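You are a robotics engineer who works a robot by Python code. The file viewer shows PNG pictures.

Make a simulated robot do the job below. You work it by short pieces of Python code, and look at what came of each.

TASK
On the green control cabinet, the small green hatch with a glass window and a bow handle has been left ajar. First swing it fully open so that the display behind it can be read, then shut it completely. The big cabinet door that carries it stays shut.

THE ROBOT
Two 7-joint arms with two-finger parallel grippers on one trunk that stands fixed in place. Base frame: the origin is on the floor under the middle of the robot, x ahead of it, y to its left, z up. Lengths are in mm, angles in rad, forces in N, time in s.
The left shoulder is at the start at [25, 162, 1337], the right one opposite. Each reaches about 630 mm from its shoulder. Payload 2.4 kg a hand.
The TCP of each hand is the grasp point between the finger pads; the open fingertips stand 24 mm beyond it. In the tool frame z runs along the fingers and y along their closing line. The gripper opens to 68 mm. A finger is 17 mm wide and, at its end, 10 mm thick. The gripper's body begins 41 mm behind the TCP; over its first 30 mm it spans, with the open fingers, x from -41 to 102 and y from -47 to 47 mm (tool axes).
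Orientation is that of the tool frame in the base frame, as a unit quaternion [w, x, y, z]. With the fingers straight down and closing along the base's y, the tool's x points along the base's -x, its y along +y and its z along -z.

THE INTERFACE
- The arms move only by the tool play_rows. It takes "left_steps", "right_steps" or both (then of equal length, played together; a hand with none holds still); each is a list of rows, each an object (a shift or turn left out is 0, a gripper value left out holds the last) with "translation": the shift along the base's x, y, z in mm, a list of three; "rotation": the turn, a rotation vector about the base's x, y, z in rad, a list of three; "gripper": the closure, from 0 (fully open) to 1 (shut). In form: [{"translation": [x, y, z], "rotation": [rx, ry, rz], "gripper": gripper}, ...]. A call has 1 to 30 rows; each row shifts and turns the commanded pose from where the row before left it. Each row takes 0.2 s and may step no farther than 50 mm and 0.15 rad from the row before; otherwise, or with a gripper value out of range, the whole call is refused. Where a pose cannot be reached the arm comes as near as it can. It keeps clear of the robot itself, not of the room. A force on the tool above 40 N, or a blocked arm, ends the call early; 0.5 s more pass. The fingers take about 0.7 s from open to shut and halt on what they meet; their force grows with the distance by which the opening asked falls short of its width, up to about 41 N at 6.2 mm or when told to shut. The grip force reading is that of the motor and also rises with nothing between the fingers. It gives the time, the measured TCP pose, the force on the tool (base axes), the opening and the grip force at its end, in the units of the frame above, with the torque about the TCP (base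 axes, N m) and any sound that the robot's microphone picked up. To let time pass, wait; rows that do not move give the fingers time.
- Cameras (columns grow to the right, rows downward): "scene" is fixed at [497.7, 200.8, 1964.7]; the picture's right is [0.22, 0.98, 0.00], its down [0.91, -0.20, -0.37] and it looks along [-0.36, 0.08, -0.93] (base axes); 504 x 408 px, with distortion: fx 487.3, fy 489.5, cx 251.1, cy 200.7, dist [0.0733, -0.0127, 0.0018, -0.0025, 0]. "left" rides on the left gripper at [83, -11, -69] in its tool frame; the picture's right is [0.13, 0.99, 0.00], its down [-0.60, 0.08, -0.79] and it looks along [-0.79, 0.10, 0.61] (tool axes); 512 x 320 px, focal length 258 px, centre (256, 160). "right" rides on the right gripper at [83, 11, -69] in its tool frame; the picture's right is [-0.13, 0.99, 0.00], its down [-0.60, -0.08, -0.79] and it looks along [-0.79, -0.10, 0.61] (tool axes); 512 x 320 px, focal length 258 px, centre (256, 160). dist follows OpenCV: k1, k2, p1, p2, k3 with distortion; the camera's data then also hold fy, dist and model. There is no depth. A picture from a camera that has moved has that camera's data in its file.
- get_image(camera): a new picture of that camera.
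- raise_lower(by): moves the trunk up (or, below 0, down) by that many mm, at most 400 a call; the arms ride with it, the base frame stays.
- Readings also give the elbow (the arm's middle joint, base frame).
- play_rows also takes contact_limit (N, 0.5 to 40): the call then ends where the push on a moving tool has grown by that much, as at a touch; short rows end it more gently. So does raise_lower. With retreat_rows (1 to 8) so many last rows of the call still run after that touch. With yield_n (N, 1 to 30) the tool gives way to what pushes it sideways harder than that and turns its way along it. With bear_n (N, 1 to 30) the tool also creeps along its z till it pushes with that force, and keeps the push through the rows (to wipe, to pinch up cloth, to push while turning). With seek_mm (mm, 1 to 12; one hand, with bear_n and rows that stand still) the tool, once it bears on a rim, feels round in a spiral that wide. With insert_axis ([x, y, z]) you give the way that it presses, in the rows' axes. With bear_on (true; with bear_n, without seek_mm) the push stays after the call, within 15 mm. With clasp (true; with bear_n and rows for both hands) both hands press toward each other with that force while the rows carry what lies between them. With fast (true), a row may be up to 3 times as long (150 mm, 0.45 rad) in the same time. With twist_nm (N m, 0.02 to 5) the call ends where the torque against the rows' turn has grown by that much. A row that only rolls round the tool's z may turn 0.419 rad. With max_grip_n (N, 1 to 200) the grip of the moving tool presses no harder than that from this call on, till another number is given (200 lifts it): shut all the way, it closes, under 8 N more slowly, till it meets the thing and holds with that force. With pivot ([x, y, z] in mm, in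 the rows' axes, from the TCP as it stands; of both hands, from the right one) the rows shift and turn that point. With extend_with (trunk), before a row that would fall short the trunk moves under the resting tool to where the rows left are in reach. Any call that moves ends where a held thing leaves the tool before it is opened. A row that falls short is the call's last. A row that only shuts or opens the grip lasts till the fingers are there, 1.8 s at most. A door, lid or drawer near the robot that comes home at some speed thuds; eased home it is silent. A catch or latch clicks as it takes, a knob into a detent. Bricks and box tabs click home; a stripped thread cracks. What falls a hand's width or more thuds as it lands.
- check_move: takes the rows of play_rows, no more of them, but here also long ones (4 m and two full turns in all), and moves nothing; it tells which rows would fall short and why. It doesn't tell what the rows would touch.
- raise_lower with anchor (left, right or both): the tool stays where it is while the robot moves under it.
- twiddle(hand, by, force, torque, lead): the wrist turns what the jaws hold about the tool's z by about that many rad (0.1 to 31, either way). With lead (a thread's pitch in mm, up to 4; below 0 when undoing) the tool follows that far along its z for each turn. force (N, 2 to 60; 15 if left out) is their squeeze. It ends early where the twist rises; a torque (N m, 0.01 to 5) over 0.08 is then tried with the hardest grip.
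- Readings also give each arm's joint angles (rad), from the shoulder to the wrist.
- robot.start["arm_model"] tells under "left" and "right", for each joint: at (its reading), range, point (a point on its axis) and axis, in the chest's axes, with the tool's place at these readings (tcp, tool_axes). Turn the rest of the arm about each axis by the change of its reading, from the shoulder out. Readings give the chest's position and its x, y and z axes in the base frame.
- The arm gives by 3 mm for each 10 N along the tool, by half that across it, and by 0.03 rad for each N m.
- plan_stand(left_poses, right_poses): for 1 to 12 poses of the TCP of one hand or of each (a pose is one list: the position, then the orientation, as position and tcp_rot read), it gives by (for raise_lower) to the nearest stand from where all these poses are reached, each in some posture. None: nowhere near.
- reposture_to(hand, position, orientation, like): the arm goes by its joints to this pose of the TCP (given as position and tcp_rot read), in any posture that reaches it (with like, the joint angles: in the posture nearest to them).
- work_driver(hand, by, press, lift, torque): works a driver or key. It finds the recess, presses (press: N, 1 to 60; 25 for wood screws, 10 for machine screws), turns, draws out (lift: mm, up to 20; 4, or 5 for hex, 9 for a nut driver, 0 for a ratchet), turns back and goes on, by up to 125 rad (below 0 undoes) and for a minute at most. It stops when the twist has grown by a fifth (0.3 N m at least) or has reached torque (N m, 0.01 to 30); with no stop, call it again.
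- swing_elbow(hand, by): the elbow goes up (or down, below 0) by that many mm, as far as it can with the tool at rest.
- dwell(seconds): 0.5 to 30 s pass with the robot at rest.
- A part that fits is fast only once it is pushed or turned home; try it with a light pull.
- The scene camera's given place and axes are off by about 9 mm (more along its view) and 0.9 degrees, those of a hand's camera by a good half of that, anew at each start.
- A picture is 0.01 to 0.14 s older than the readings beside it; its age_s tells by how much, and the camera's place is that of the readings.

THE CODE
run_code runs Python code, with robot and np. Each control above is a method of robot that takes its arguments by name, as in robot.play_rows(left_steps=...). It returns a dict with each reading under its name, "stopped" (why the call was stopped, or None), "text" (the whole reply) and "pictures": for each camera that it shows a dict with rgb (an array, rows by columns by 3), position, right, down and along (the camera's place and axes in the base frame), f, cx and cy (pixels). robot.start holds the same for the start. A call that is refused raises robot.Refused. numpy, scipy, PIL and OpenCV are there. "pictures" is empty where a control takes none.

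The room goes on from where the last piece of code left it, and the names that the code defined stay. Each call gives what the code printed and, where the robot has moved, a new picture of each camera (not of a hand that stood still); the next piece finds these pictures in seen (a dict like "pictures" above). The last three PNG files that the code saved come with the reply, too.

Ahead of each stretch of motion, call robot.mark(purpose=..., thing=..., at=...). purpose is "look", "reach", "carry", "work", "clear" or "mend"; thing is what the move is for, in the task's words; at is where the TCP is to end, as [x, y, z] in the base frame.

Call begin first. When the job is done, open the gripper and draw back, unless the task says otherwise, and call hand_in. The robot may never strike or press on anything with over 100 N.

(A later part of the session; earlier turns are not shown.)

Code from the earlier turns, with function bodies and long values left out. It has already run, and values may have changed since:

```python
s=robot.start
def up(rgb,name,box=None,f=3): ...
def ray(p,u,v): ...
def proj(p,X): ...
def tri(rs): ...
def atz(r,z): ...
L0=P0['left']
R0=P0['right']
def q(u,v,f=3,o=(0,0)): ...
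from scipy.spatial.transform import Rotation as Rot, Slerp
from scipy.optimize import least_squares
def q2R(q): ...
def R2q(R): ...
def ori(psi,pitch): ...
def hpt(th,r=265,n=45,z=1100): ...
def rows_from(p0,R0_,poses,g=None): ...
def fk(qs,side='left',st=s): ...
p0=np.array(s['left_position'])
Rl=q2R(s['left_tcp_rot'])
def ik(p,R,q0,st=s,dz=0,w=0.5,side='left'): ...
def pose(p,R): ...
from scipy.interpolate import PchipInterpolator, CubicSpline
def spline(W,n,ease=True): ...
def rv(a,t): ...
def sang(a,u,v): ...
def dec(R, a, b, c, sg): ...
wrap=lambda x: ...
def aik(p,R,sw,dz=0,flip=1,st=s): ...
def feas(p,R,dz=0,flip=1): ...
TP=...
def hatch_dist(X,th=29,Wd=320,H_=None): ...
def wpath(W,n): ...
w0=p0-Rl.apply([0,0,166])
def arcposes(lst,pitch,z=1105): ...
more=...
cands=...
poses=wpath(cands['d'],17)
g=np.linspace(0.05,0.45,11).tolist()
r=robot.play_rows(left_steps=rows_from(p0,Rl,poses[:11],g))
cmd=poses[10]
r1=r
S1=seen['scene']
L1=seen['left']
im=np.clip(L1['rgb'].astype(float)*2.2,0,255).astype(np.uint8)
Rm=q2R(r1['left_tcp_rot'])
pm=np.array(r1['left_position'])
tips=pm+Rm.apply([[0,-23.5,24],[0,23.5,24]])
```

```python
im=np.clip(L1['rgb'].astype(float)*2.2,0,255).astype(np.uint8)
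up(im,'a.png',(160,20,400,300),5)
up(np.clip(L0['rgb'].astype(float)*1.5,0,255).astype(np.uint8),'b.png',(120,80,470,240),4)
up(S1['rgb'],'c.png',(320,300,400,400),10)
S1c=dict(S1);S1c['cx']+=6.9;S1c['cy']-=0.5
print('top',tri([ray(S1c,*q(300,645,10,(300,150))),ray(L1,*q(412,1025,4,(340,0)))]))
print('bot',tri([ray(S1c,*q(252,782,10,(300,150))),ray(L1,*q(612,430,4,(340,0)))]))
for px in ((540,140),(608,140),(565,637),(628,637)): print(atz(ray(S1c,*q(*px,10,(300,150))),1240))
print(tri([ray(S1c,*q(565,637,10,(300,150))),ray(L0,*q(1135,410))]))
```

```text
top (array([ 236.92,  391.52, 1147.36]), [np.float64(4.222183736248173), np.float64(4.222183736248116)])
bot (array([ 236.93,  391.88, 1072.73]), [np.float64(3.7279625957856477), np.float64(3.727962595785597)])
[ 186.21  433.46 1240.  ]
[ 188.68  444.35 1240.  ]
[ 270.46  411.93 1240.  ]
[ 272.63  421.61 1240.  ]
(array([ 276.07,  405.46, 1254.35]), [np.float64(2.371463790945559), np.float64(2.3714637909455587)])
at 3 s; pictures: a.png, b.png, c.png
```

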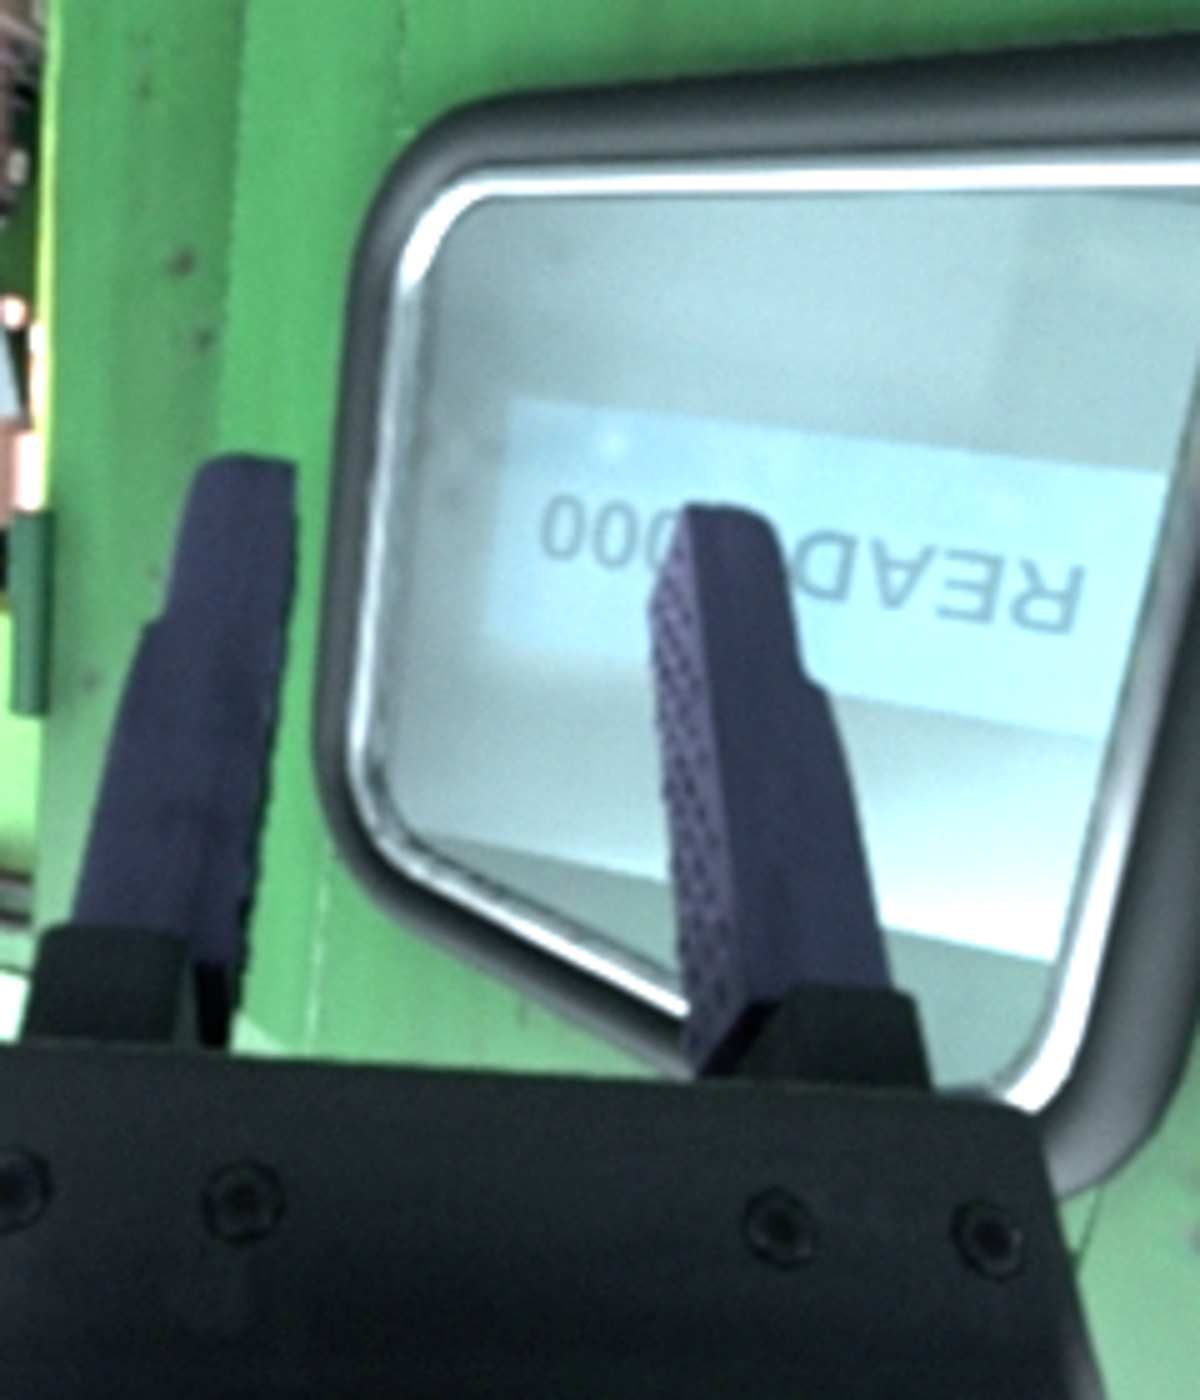

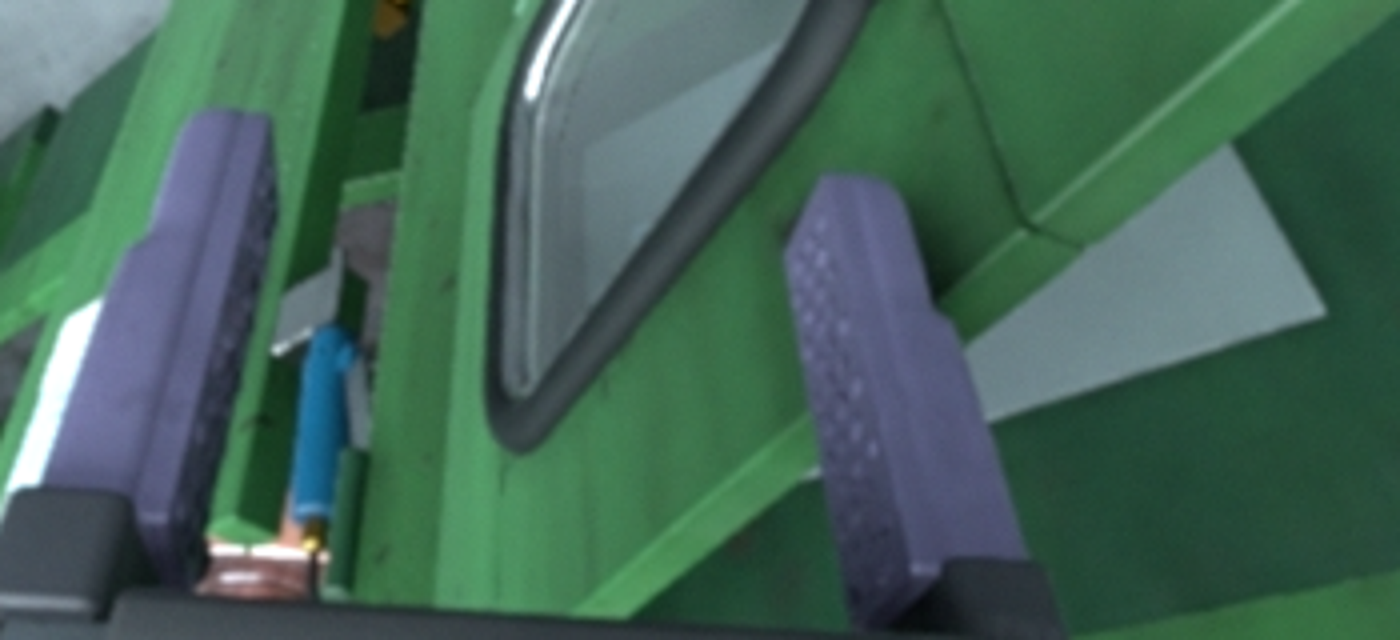

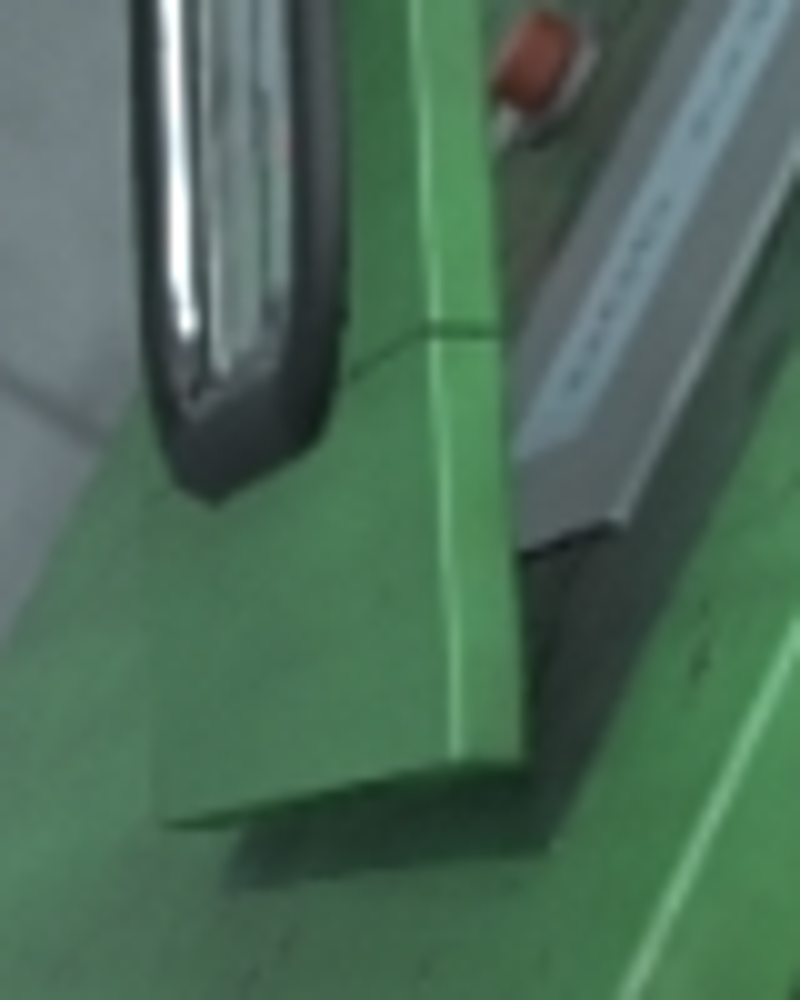

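```python
names='Ox Oy a W T zt zb c1 c2 hu hv hzt hzb dx dy dz bx bz by1 by2 fx_'.split()
x0=np.r_[503,352,165.5,325,12,1245,975,58,238,275,30,1150,1068,347,525,1198,20,-48,18,32,7,np.zeros(18)]
def adj(p,d,Rt=None):
    # d: shift(3) mm, rot(3) deg; in tool axes if Rt is given
    t=d[:3];w=np.radians(d[3:])
    if Rt is not None: t=Rt.apply(t);w=Rt.apply(w)
    R=Rot.from_rotvec(w);o=dict(p);o['position']=p['position']+t
    for k in('right','down','along'): o[k]=R.apply(p[k])
    return o
extra=[]
def lres(c,A,B,px):
    a,b=proj(c,[A,B]);d=(b-a)/np.linalg.norm(b-a);e=np.array(px)-a;return [d[0]*e[1]-d[1]*e[0]]
def res(x):
    v=dict(zip(names,x));n=len(names);ds,dl,dr=x[n:n+6],x[n+6:n+12],x[n+12:n+18]
    a=np.radians(v['a']);e=np.array([np.cos(a),np.sin(a),0]);nn=np.array([-np.sin(a),np.cos(a),0])
    X=lambda u,w,z:np.array([v['Ox'],v['Oy'],z])+u*e+w*nn
    Rr=q2R(s['right_tcp_rot']);pr=np.array(s['right_position'])
    S=adj(S1,ds);A=adj(L0,dl,Rl);B=adj(L1,dl,Rm);C=adj(R0,dr,Rr)
    out=[]
    def P(c,Y,px,sg=0.5): out.extend((proj(c,Y)[0]-px)/sg)
    def L(c,Y1,Y2,px,sg=0.5): out.append(lres(c,Y1,Y2,px)[0]/sg)
    W,T,zt,zb,c1,c2,hu,hv,hzt,hzb=[v[k] for k in 'W T zt zb c1 c2 hu hv hzt hzb'.split()]
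    f1=lambda u,w:q(u,w,10,(320,300));f2=lambda u,w:q(u,w,10,(300,150));f3=lambda u,w:q(u,w,4,(120,80));f4=lambda u,w:q(u,w,5,(160,20));f5=lambda u,w:q(u,w,4,(340,0))
    P(S,X(0,0,zt),f1(452,762));P(S,X(0,-T,zt),f1(525,760));P(S,X(0,0,zb),f1(162,825))
    P(S,X(c1,0,zt),f1(428,328));P(S,X(c1,-T,zt),f1(503,332));P(S,X(c2,0,zt),f2(562,637));P(S,X(c2,-T,zt),f2(632,637))
    P(S,X(W,0,zt),f2(538,140));P(S,X(W,-T,zt),f2(610,138));P(S,X(hu,0,hzt),f2(452,638));P(S,X(hu,0,hzb),f2(376,795))
    for px in((282,690),(257,760)): L(S,X(hu,hv,hzt),X(hu,hv,hzb),f2(*px))
    L(S,X(W,0,zt),X(W,0,zb),f2(355,605))
    P(A,X(c2,0,zt),f3(1030,226),1);P(A,X(c2,-T,zt),f3(1085,246),1.5)
    for px in((1290,0),(575,608)): L(A,X(0,0,zt),X(c2,0,zt),f3(*px),1)
    for px in((1400,15),(632,612)): L(A,X(0,-T,zt),X(c2,-T,zt),f3(*px),1.5)
    L(A,X(c2,0,zt),X(c2,0,zb),f3(940,0),1)
    for px in((440,590),(472,130)): L(A,X(0,0,zt),X(0,0,zb),f3(*px),1)
    for px in((243,20),(220,440)): L(B,X(0,0,zt),X(0,0,zb),f4(*px),1)
    for px in((402,100),(325,870),(312,1030)): L(B,X(c1,0,zt),X(c1,0,zb),f4(*px),1)
    for px in((428,5),(408,85),(147,1085)): L(B,X(c2,0,zt),X(c2,0,zb),f5(*px),1)
    for px in((590,480),(425,980)): L(B,X(hu,hv,hzt),X(hu,hv,hzb),f5(*px),1)
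    P(B,X(hu,hv-6,hzb-4.5),f5(620,388),3);P(B,X(hu,hv-3,hzt+3),f5(410,1060),3)
    D=np.array([v['dx'],v['dy'],v['dz']]);P(S,D,q(863,345,6,(290,190)),1);P(A,D,f3(1326,312),1)
    P(C,X(0,0,zb),q(1430,127),1.5)
    P(S,pm+Rm.apply([0,-23.5,24]),q(412,768,10,(240,200)),0.8);P(S,pm+Rm.apply([0,23.5,24]),q(614,606,10,(240,200)),0.8)
    P(S,p0+Rl.apply([-7,-39,24]),q(165,975,8,(280,120)),1)
    P(B,pm+Rm.apply([v['fx_'],-18.45,24]),f4(298,463),1.5);P(B,pm+Rm.apply([v['fx_'],18.45,24]),f4(686,505),1.5);P(A,p0+Rl.apply([v['fx_'],34,24]),f3(824,176),1.5)
    for y,pa,pc in zip((-v['by2'],-v['by1'],v['by1'],v['by2']),((485,773),(625,780),(948,797),(1072,803)),((434,760),(571,755),(932,740),(1091,735))):
        P(A,p0+Rl.apply([v['bx'],y,v['bz']]),q(*pa),1);P(C,pr+Rr.apply([v['bx'],y,v['bz']]),q(*pc),1)
    for fn in extra: fn(v,X,P,L,S,dl)
    out.append((v['fx_']-7)/1.5)
    out.extend(ds/[5,5,8,.5,.5,.5]);out.extend(dl/[3,3,3,.3,.3,.3]);out.extend(dr/[3,3,3,.3,.3,.3])
    return np.array(out)
def fit():
    global sol,V,DS,DL
    sol=least_squares(res,x0);sd=np.sqrt(np.diag(np.linalg.inv(sol.jac.T@sol.jac)));n=len(names)
    V=dict(zip(names,sol.x));DS=sol.x[n:n+6];DL=sol.x[n+6:n+12]
    print({k:(round(float(a),1),round(float(b),1)) for k,a,b in zip(names,sol.x,sd)});print(sol.x[n:].reshape(3,6));print(sol.fun.round(1))
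    a=np.radians(V['a']);print('bar',np.array([V['Ox'],V['Oy']])+V['hu']*np.array([np.cos(a),np.sin(a)])+V['hv']*np.array([-np.sin(a),np.cos(a)]))
fit()
```

```text
{'Ox': (501.7, 1.3), 'Oy': (348.8, 1.0), 'a': (164.9, 0.3), 'W': (317.2, 2.1), 'T': (10.2, 0.4), 'zt': (1245.3, 1.2), 'zb': (976.3, 4.5), 'c1': (55.6, 0.7), 'c2': (232.3, 1.4), 'hu': (267.0, 1.6), 'hv': (26.2, 0.8), 'hzt': (1147.7, 1.6), 'hzb': (1064.4, 1.5), 'dx': (344.1, 1.5), 'dy': (525.9, 2.1), 'dz': (1193.8, 2.0), 'bx': (15.1, 3.2), 'bz': (-48.1, 1.1), 'by1': (16.1, 0.7), 'by2': (29.3, 1.3), 'fx_': (5.5, 1.1)}
[[  1.02   1.35 -11.1   -0.85   0.22  -0.37]
 [  9.34  -1.22  -2.11   0.27  -0.07  -0.09]
 [  0.97  -0.34  -2.11   0.18  -0.04   0.01]]
[-0.  -0.6  0.7  0.5  0.  -0.2 -0.1  0.  -0.3 -0.1  0.6 -0.1  0.   0.3
  0.6 -0.2 -0.9  0.5  0.1  1.4  1.1  0.3  0.3 -0.1 -0.7 -1.   0.1  1.4
  0.5  0.2 -1.3  1.  -0.  -0.2  1.2  0.7 -0.2  0.   1.5 -0.7 -0.6 -0.4
 -0.1  0.2 -0.4 -0.3  0.5  0.1 -0.9  0.7  0.1 -0.1 -0.  -0.  -0.1  0.
 -1.1 -1.3 -1.6 -0.9  0.3 -0.2  1.4 -0.5 -0.6 -1.1 -0.6  0.5  0.1  0.4
 -0.2  0.3  0.   0.2  0.1  0.1 -0.1 -0.3  0.2  0.1 -0.  -0.4 -0.1 -0.4
 -1.   0.2  0.3 -1.4 -1.7  0.4 -0.7  3.1 -0.4 -0.7  0.9 -0.2 -0.3  0.3
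 -0.1 -0.7  0.6 -0.1  0. ]
bar [237.12 393.19]
at 3 s; pictures: none, as the robot has not moved
```

```python
H=np.array([503.0,353.7]);A0=135.2;TH0=V['a']-A0
def hp(th,z=1115): return hpt(th,267,31.3,z)
print(TH0,hp(TH0))
def gp(th,psi,pitch,z=1115,d=10):
    R=ori(psi,pitch);return (hp(th,z)-R.apply([0,0,d]),R)
def approach(psi,pitch,z=1115):
    R=ori(psi,pitch);w=hp(TH0,z)-R.apply([0,0,166+62])
    wc=cmd[0]-cmd[1].apply([0,0,166]);zt=cmd[1].apply([0,0,1])
    return wpath([[*wc,np.degrees(np.arctan2(zt[1],zt[0])),np.degrees(-np.arcsin(zt[2]))],[*w,psi,pitch]],7)
for pitch in (5,12,20):
  for amax in (70,80,88):
    ap=approach(55,pitch)
    ths=[TH0,38,46,54,62,70,78,85,90,95,100,105,110,115,120]
    ps=[max(55+0.1*(t-TH0),A0-90+t-amax) for t in ths]
    full=ap+[gp(t,p,pitch) for t,p in zip(ths,ps)]
    r=robot.check_move(left_steps=rows_from(*cmd,full));print(pitch,amax,r['text'])
print(list(enumerate(ths,8)))
```

```text
29.682160234276466 [ 237.08  393.12 1115.  ]
5 70 left hand would fall short: row 19, 20, 21, 22 (row 19: the arm would meet the robot's body; short by 20.0 mm and 0.07 rad; no clear posture reaches the last pose from here; with extend_with the robot looks for a place from which the rows are in reach)
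5 80 left hand would fall short: row 20, 21, 22 (row 20: the arm is stretched; short by 12.0 mm and 0.052 rad; no clear posture reaches the last pose from here; with extend_with the robot looks for a place from which the rows are in reach)
5 88 left hand would fall short: row 21, 22 (row 21: joint 2 at its end (1 is at the shoulder); short by 12.0 mm and 0.035 rad; no clear posture reaches the last pose from here; with extend_with the robot looks for a place from which the rows are in reach)
12 70 left hand would fall short: row 19, 20, 21, 22 (row 19: the arm would meet the robot's body; short by 12.0 mm and 0.052 rad; no clear posture reaches the last pose from here; with extend_with the robot looks for a place from which the rows are in reach)
12 80 left hand would fall short: row 21, 22 (row 21: joint 2 at its end (1 is at the shoulder); short by 21.0 mm and 0.07 rad; no clear posture reaches the last pose from here; with extend_with the robot looks for a place from which the rows are in reach)
12 88 left hand would fall short: row 21, 22 (row 21: joint 2 at its end (1 is at the shoulder); short by 6.0 mm and 0.017 rad; no clear posture reaches the last pose from here; it does with the tool turned by [-0.017, -0.105, -0.506] rad about the base axes; with extend_with the robot looks for a place from which the rows are in reach)
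20 70 left hand would fall short: row 4, 5, 6, 7, 19, 20, 21, 22 (row 4: joint 4 at its end (1 is at the shoulder); short by 16.0 mm and 0.087 rad; no clear posture reaches the last pose from here; with extend_with the robot looks for a place from which the rows are in reach)
20 80 left hand would fall short: row 4, 5, 6, 7, 21, 22 (row 4: joint 4 at its end (1 is at the shoulder); short by 16.0 mm and 0.087 rad; no clear posture reaches the last pose from here; with extend_with the robot looks for a place from which the rows are in reach)
20 88 left hand would fall short: row 4, 5, 6, 7, 22 (row 4: joint 4 at its end (1 is at the shoulder); short by 16.0 mm and 0.087 rad; no clear posture reaches the last pose from here; it does with the tool turned by [-0.035, -0.175, -0.489] rad about the base axes; with extend_with the robot looks for a place from which the rows are in reach)
[(8, np.float64(29.682160234276466)), (9, 38), (10, 46), (11, 54), (12, 62), (13, 70), (14, 78), (15, 85), (16, 90), (17, 95), (18, 100), (19, 105), (20, 110), (21, 115), (22, 120)]
at 3 s; pictures: scene
```

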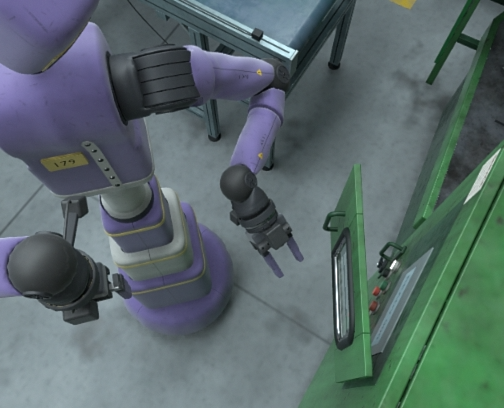

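```python
PI=12
ap=approach(55,PI)
a=np.radians(V['a']);e=np.array([np.cos(a),np.sin(a)]);nn=np.array([-np.sin(a),np.cos(a)]);O=np.array([V['Ox'],V['Oy']])
cl=[]
for p,R in ap:
    t=p+R.apply([[0,29,24],[0,19,24]]);cl.append((((t[:,:2]-O)@nn).min(),np.linalg.norm(t[:,:2]-hp(TH0)[:2],axis=1).min()))
print(np.array(cl))
rows=rows_from(*cmd,ap);print([round(np.linalg.norm(r['rotation']),3) for r in rows])
assert np.min(cl)>25
robot.mark(purpose='reach',thing='bow handle of the small green hatch',at=[float(v) for v in ap[-1][0]])
r=robot.play_rows(left_steps=rows);print(r['text']);cmd=ap[-1];r2=r;print(cmd[0],np.array(R2q(cmd[1])))
```

```text
[[65.29 72.03]
 [60.52 59.45]
 [55.48 42.74]
 [51.91 28.03]
 [50.26 26.37]
 [50.57 34.9 ]
 [51.34 41.74]]
[np.float64(0.051), np.float64(0.101), np.float64(0.127), np.float64(0.127), np.float64(0.127), np.float64(0.101), np.float64(0.051)]
time_s: 5.0
left_position: [199.1, 342.1, 1127.9]
left_tcp_rot: [0.559, -0.356, 0.69, 0.291]
left_contact_force: [-0.5, -0.2, -0.7]
left_moment: [0.01, -0.05, 0.01]
left_opening: 36.9
left_grip_force: 0.1
left_joint angles: [-0.78, 0.421, 0.086, 2.499, -0.969, -1.272, 1.4]
left_elbow: [-113.6, 262.7, 1166.4]
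right_position: [327.1, 13.8, 1310.4]
right_tcp_rot: [-0.002, -0.001, 1.0, -0.002]
right_contact_force: [-0.2, 0.6, -0.7]
right_moment: [-0.01, 0.04, 0.04]
right_opening: 68.0
right_grip_force: 0.1
right_joint angles: [1.972, 0.223, -1.496, 1.492, -1.206, 1.752, -1.826]
right_elbow: [247.7, -188.8, 1428.6]
left joints allow a turn about the tool's z of: [5.061, -2.094]
trunk travel left (down, up): [-550.0, 300.0]
chest position: [8.4, 1.4, 1338.0]
chest axes: [[0.9998, 0.0, -0.0214], [0.0, 1.0, -0.0013], [0.0214, 0.0013, 0.9998]]
[ 202.29  343.44 1127.89] [ 0.56 -0.36  0.69  0.29]
at 5 s; pictures: scene, left
```

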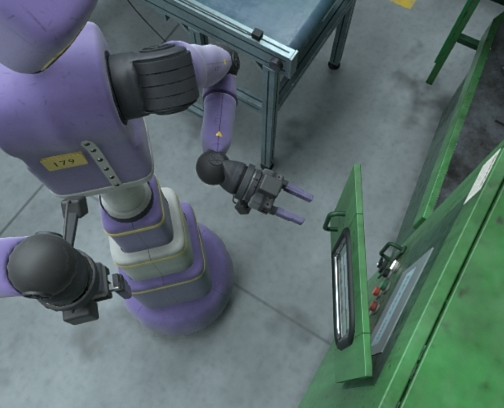

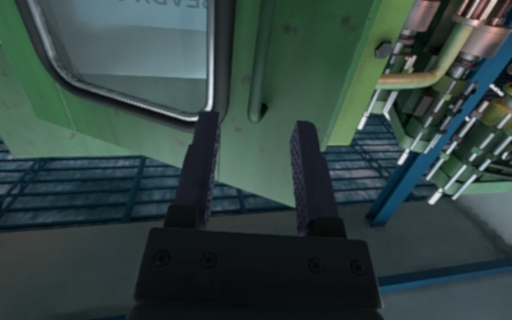

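```python
S2=seen['scene'];L2=seen['left'];R2=q2R(r2['left_tcp_rot']);p2=np.array(r2['left_position'])
up(np.clip(L2['rgb'].astype(float)*1.6,0,255).astype(np.uint8),'a.png',(180,0,420,230),5)
up(S2['rgb'],'b.png',(260,160,370,250),10)
def XX(u,w,z,v=None):
    v=v or V;a=np.radians(v['a']);return np.array([v['Ox']+u*np.cos(a)-w*np.sin(a),v['Oy']+u*np.sin(a)+w*np.cos(a),z])
B=adj(L2,DL,R2)
print((proj(B,[XX(V['hu'],V['hv'],1100),XX(V['hu'],V['hv'],1135),XX(V['hu'],0,V['hzt']),XX(V['W'],0,V['zt']),XX(V['W'],0,1130),XX(V['c2'],0,V['zt'])])-[180,0])*5)
print((proj(adj(S2,DS),p2+R2.apply([[0,-23.5,24],[0,23.5,24]]))-[260,160])*10)
```

```text
[[ 375.3   246.51]
 [ 342.64  521.68]
 [ 392.41  523.52]
 [ 569.15 1039.43]
 [ 753.13  504.64]
 [ 171.47  903.18]]
[[432.43 616.64]
 [519.7  390.96]]
at 5 s; pictures: a.png, b.png
```

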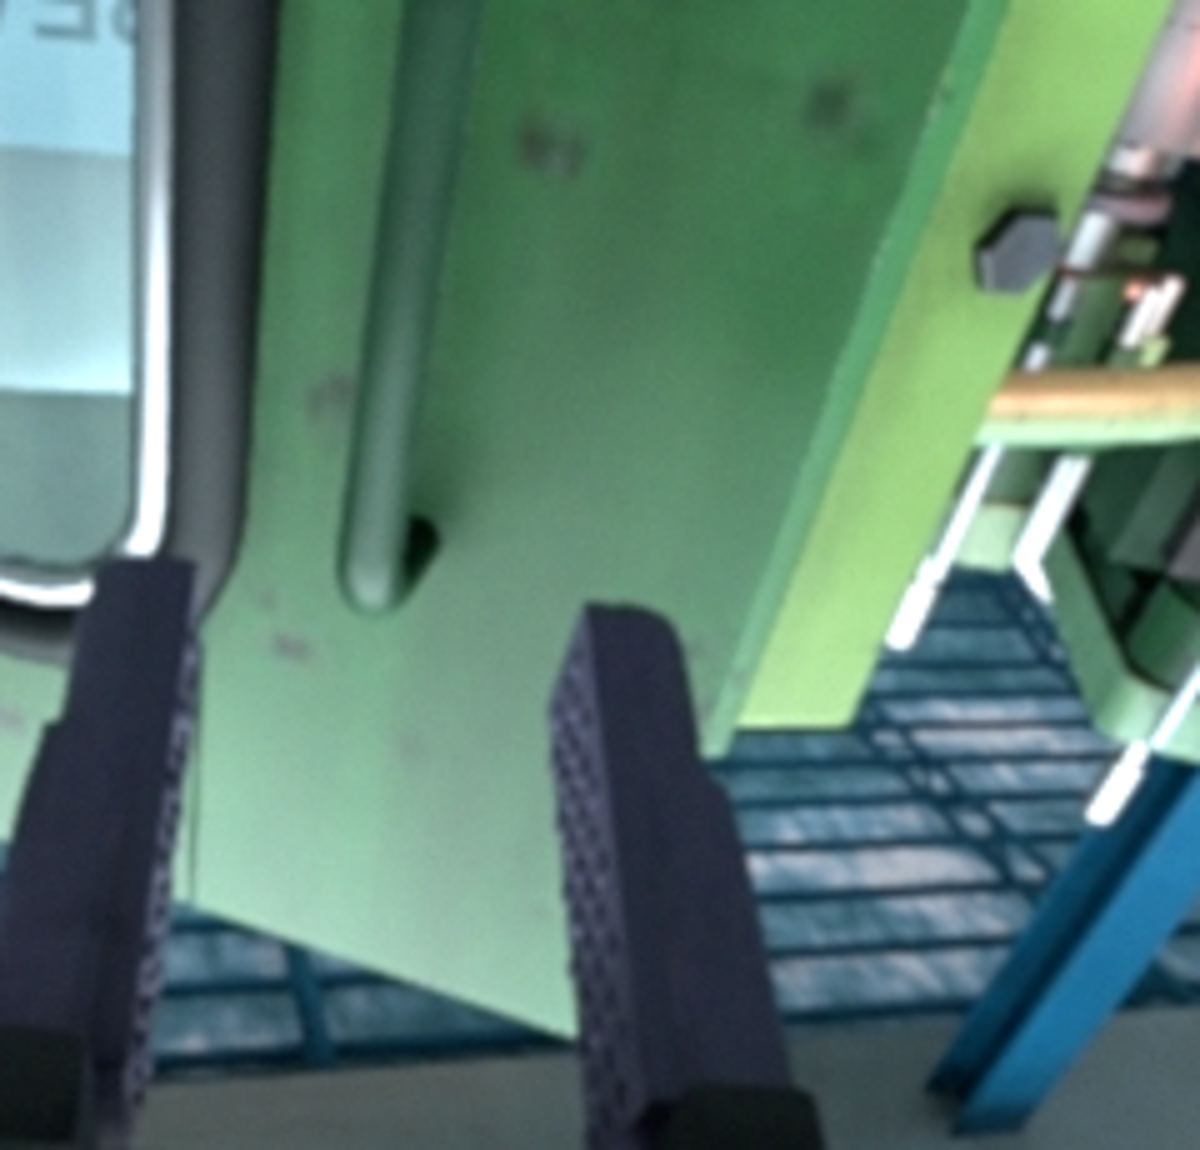

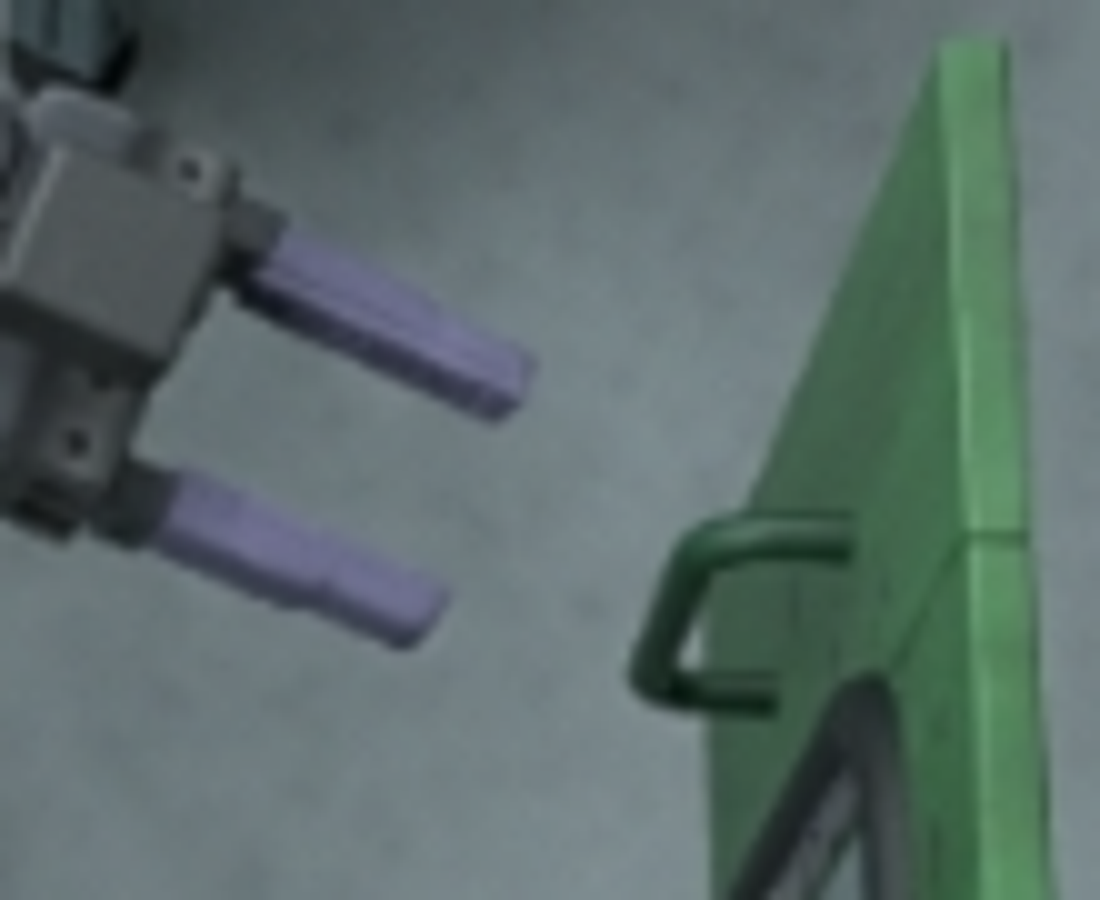

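```python
def ex2(v,X,P,L,S,dl):
    B=adj(L2,dl,R2);f=lambda u,w:q(u,w,5,(180,0))
    W,T,zt,zb,c1,c2,hu,hv,hzt,hzb=[v[k] for k in 'W T zt zb c1 c2 hu hv hzt hzb'.split()]
    for px in((443,5),(410,250),(376,510)): L(B,X(hu,hv,hzt),X(hu,hv,hzb),f(*px),1)
    P(B,X(hu,0,hzt),f(416,535),1.5)
    P(B,X(c2,0,zt),f(193,905),1);L(B,X(c2,0,zt),X(c2,0,1100),f(201,650),1)
    L(B,X(c2,0,zt),X(W,0,zt),f(570,1038),1)
    for px in((968,5),(875,265),(735,665)): L(B,X(W,0,zt),X(W,0,1100),f(*px),1.5)
    P(S,p2+R2.apply([0,-23.5,24]),q(432,620,10,(260,160)),0.8);P(S,p2+R2.apply([0,23.5,24]),q(521,392,10,(260,160)),0.8)
extra[:]=[ex2];fit()
```

```text
{'Ox': (504.2, 1.1), 'Oy': (348.9, 0.9), 'a': (164.8, 0.2), 'W': (324.0, 1.3), 'T': (10.5, 0.4), 'zt': (1244.7, 0.9), 'zb': (976.5, 4.4), 'c1': (56.6, 0.7), 'c2': (236.7, 1.1), 'hu': (272.2, 1.1), 'hv': (26.2, 0.8), 'hzt': (1146.8, 1.2), 'hzb': (1061.7, 1.4), 'dx': (343.3, 1.3), 'dy': (530.4, 1.8), 'dz': (1192.1, 1.9), 'bx': (13.2, 3.1), 'bz': (-48.7, 1.0), 'by1': (17.4, 0.6), 'by2': (31.5, 1.1), 'fx_': (7.5, 1.0)}
[[ 3.44 -2.71  1.27 -0.72  0.23 -0.4 ]
 [13.53 -2.42 -4.73  0.26  0.09 -0.23]
 [ 4.12  0.9  -4.12  0.31 -0.25  0.27]]
[-0.4 -0.6  0.5  0.6  0.1 -0.2 -0.3  0.2 -0.4  0.   0.6  0.   0.1  0.5
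  0.6 -1.  -0.8 -0.3  0.2  0.8  0.9 -0.   0.5  0.  -1.3 -0.7 -0.1  1.4
  0.4  0.1 -1.2  1.   0.  -0.2  0.9  0.5 -0.7 -0.2  0.9 -0.9 -0.7 -0.6
 -0.4 -0.  -0.7 -0.7  0.6 -0.  -0.7  0.3  0.2 -0.3 -0.1 -0.  -0.7  0.6
 -0.5 -1.2 -1.4 -0.5  0.7  0.5  2.9 -0.1 -0.5 -0.8 -1.   0.8  0.2  0.3
 -0.3  0.2  0.1  0.2 -0.1  0.  -0.2 -0.3  0.2  0.1 -0.3 -0.3  0.2 -0.4
  0.3  0.4  0.7 -0.3 -0.  -1.3 -0.   0.7  0.4  0.3  0.5  1.1  0.2  0.7
 -0.2  1.4  0.4  0.7 -0.5  0.2 -1.4  0.5 -0.8  4.5 -0.8 -1.6  0.9  0.3
 -0.8  1.4  0.3 -1.4  1.  -0.8  0.9]
bar [234.65 395.01]
at 5 s; pictures: none, as the robot has not moved
```

```python
H=XX(0,-V['T']/2,0)[:2];RU=V['hu'];RV=V['hv']+V['T']/2;TH0=V['a']-A0;ZG=1113
def hp(th,z=ZG): return hpt(th,RU,RV,z)
def gp(th,psi,pitch=PI,z=ZG,d=11):
    R=ori(psi,pitch);return (hp(th,z)-R.apply([0,0,d]),R)
def cur(r): return np.array(r['left_position']),q2R(r['left_tcp_rot'])
pg,Rg=gp(TH0,55);print(pg,H,TH0)
ts=[0.12,0.34,0.58,0.78,0.92,1.0]
ps=[(p2+(pg-p2)*t,Rg) for t in ts]
robot.mark(purpose='reach',thing='bow handle of the small green hatch',at=[float(v) for v in pg])
r=robot.play_rows(left_steps=rows_from(p2,Rg,ps,[0.52,0.6,0.66,0.66,0.66,0.66]));print(r['text']);r3=r
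```

```text
[ 228.48  386.2  1115.29] [505.55 353.97] 29.591252076628223
time_s: 6.5
left_position: [228.8, 387.6, 1115.4]
left_tcp_rot: [0.559, -0.36, 0.689, 0.29]
left_contact_force: [-0.7, 0.1, -0.6]
left_moment: [0.02, -0.01, 0.03]
left_opening: 23.4
left_grip_force: 0.1
left_joint angles: [-0.677, 0.522, 0.201, 2.32, -0.801, -1.192, 1.44]
left_elbow: [-84.6, 286.5, 1162.6]
right_position: [327.1, 13.8, 1310.5]
right_tcp_rot: [-0.001, -0.001, 1.0, -0.001]
right_contact_force: [0.4, 1.0, 0.5]
right_moment: [0.0, 0.04, 0.0]
right_opening: 68.0
right_grip_force: 0.0
right_joint angles: [1.974, 0.227, -1.496, 1.496, -1.206, 1.752, -1.826]
right_elbow: [243.4, -192.5, 1428.1]
left joints allow a turn about the tool's z of: [5.236, -1.92]
trunk travel left (down, up): [-550.0, 300.0]
chest position: [8.6, 0.8, 1336.4]
chest axes: [[0.9998, 0.0, -0.0217], [0.0, 1.0, -0.0016], [0.0217, 0.0016, 0.9998]]
at 7 s; pictures: scene, left
```

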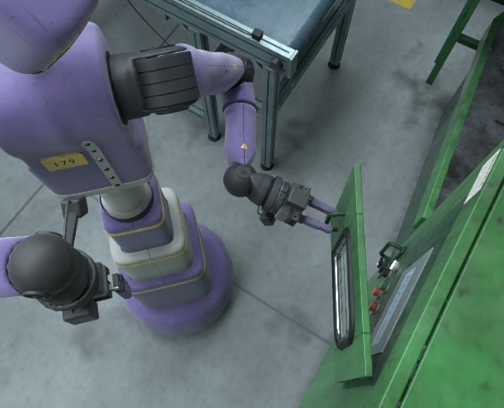

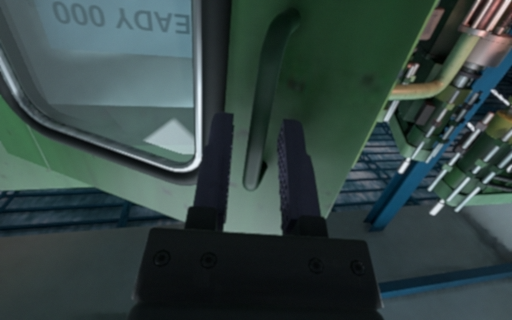

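```python
S3=seen['scene'];L3=seen['left']
r=robot.play_rows(left_steps=[{'gripper':1.0}],max_grip_n=18);print(r['text']);r4=r
S4=robot.get_image(camera='scene')['pictures']['scene'];L4=robot.get_image(camera='left')['pictures']['left']
up(S4['rgb'],'b.png',(260,160,370,250),10)
up(np.clip(L4['rgb'].astype(float)*1.8,0,255).astype(np.uint8),'a.png',(180,0,420,230),5)
```

```text
time_s: 7.9
left_position: [228.3, 386.3, 1114.7]
left_tcp_rot: [0.559, -0.359, 0.688, 0.29]
left_contact_force: [-0.1, -0.2, 0.7]
left_mean force: [-0.11, 0.09, 0.06]
left_moment: [-0.01, -0.08, 0.02]
left_opening: 9.0
left_grip_force: 29.4
left_joint angles: [-0.675, 0.52, 0.199, 2.316, -0.805, -1.19, 1.44]
left_elbow: [-84.6, 286.5, 1162.6]
right_position: [327.1, 13.9, 1310.4]
right_tcp_rot: [-0.001, -0.001, 1.0, -0.002]
right_contact_force: [0.7, -0.9, -0.6]
right_mean force: [0.01, 0.09, 0.07]
right_moment: [-0.03, -0.02, -0.01]
right_opening: 68.0
right_grip_force: 0.1
right_joint angles: [1.974, 0.227, -1.496, 1.496, -1.204, 1.754, -1.826]
right_elbow: [245.8, -188.6, 1429.6]
left joints allow a turn about the tool's z of: [5.236, -1.92]
trunk travel left (down, up): [-550.0, 300.0]
chest position: [8.6, 0.9, 1336.3]
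chest axes: [[0.9998, 0.0, -0.0218], [0.0, 1.0, -0.0017], [0.0218, 0.0017, 0.9998]]
at 8 s; pictures: scene, left, b.png, a.png
```

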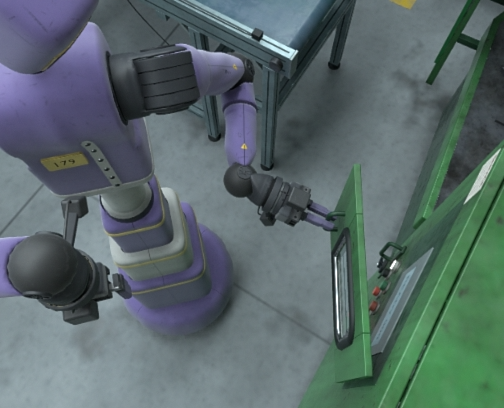

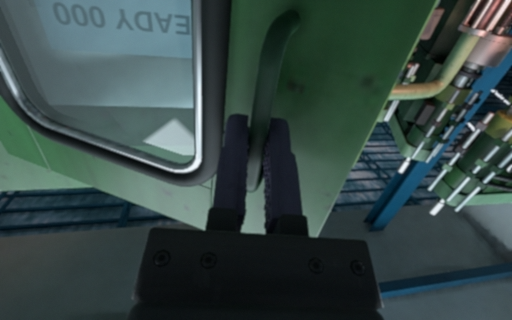

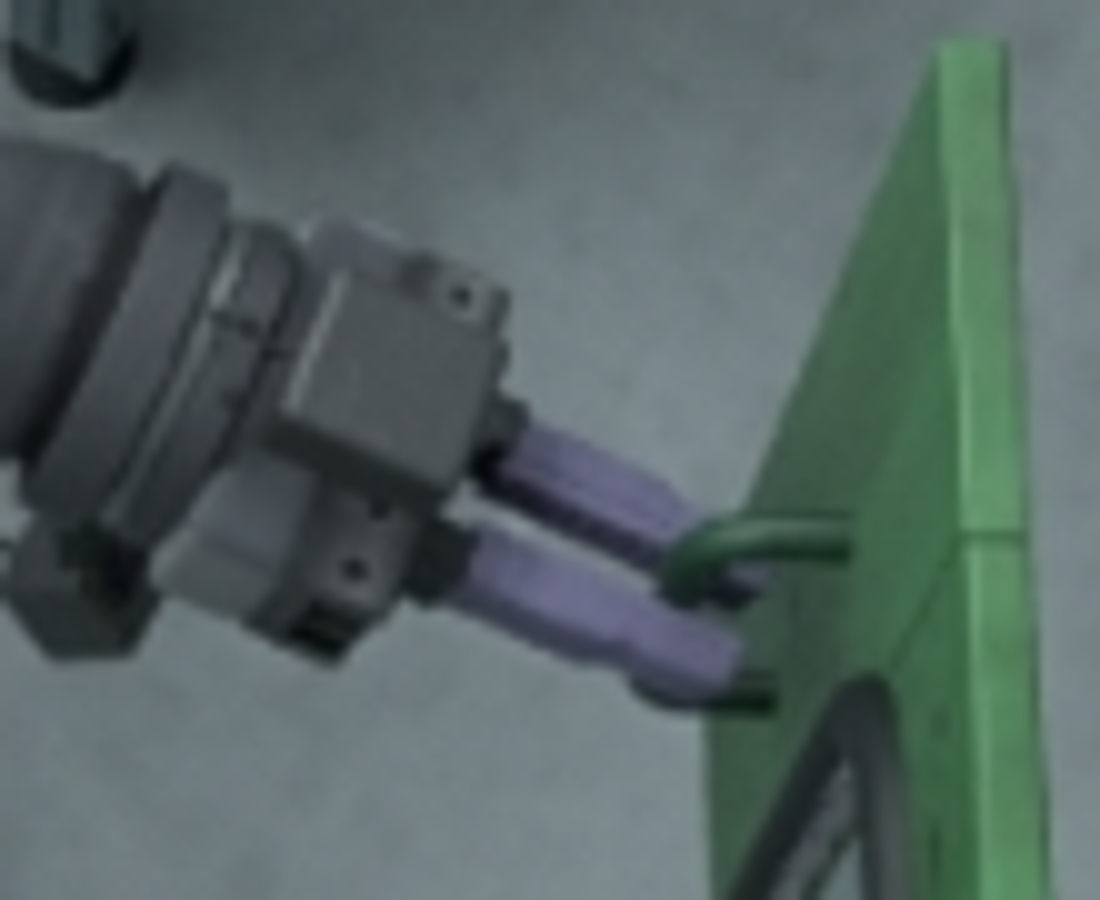

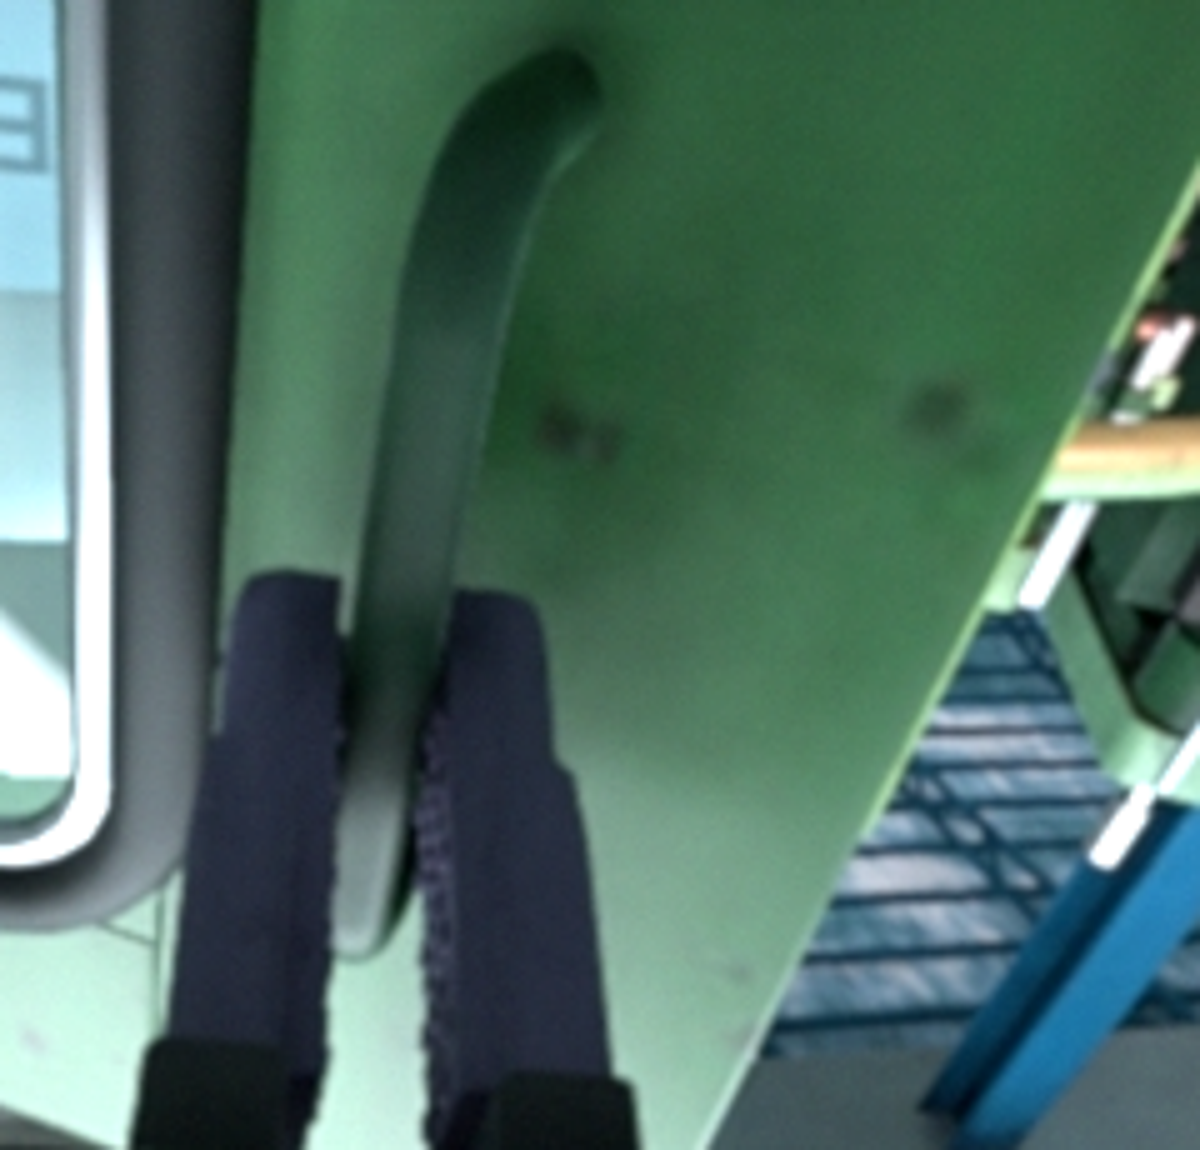

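```python
cmd=(pg,Rg);th=TH0
def psif(t): return float(PchipInterpolator([0,TH0,60,90,110,120],[42,55,58,64,75,78])(t))
def arc(t0,t1,n,ease=(True,True),**k):
    v=np.ones(n)
    if ease[0]: v[0]=0.4;v[1]=0.8
    if ease[1]: v[-1]=0.4;v[-2]=0.8
    ts=t0+(t1-t0)*np.cumsum(v)/v.sum()
    return [gp(t,psif(t),**k) for t in ts]
c=robot.check_move(left_steps=rows_from(*cmd,arc(th,110,28)));print(c['text'])
ps=arc(th,56,11)
assert robot.check_move(left_steps=rows_from(*cmd,ps))['text'].startswith('every')
robot.mark(purpose='work',thing='small green hatch: swing it fully open',at=[float(v) for v in ps[-1][0]])
r=robot.play_rows(left_steps=rows_from(*cmd,ps));print(r['text']);r5=r;cmd=ps[-1];th=56;print(cmd[0],np.array(R2q(cmd[1])))
```

```text
every row is in reach
time_s: 10.6
left_position: [236.6, 258.4, 1114.8]
left_tcp_rot: [0.552, -0.376, 0.68, 0.302]
left_contact_force: [-7.1, -2.5, -0.1]
left_moment: [-0.1, -0.22, 0.11]
left_opening: 9.1
left_grip_force: 16.6
left_joint angles: [-0.424, 0.211, -0.318, 2.34, -1.272, -1.464, 1.26]
left_elbow: [-55.1, 203.5, 1113.6]
right_position: [325.8, 12.6, 1310.9]
right_tcp_rot: [-0.001, -0.001, 1.0, -0.001]
right_contact_force: [0.4, -0.4, 0.3]
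right_moment: [0.0, -0.02, 0.01]
right_opening: 68.0
right_grip_force: 0.0
right_joint angles: [1.97, 0.22, -1.497, 1.482, -1.208, 1.754, -1.834]
right_elbow: [246.1, -187.0, 1428.6]
left joints allow a turn about the tool's z of: [4.363, -1.745]
trunk travel left (down, up): [-550.0, 300.0]
chest position: [5.2, 0.7, 1336.4]
chest axes: [[0.9998, 0.0001, -0.0194], [-0.0001, 1.0, -0.0003], [0.0194, 0.0003, 0.9998]]
[ 238.89  261.16 1115.29] [ 0.55 -0.37  0.68  0.3 ]
at 11 s; pictures: scene, left
```

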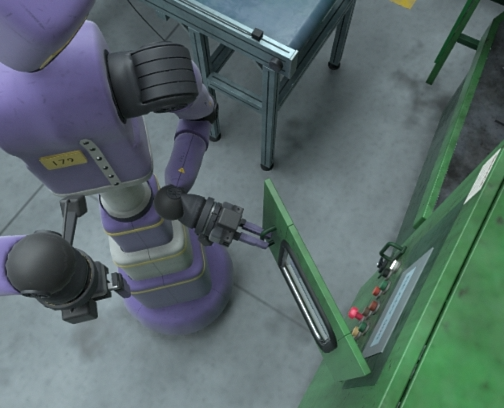

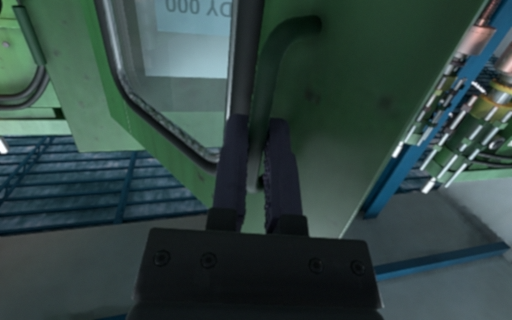

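```python
S5=seen['scene'];L5=seen['left']
up(S5['rgb'],'a.png',(320,300,400,400),10);up(S5['rgb'],'b.png',(220,165,320,275),10)
print(atz(ray(adj(S1,DS),*q(452,762,10,(320,300))),V['zt']),atz(ray(adj(S1,DS),*q(525,760,10,(320,300))),V['zt']))
```

```text
[ 504.55  349.03 1244.65] [ 506.48  358.84 1244.65]
at 11 s; pictures: a.png, b.png
```

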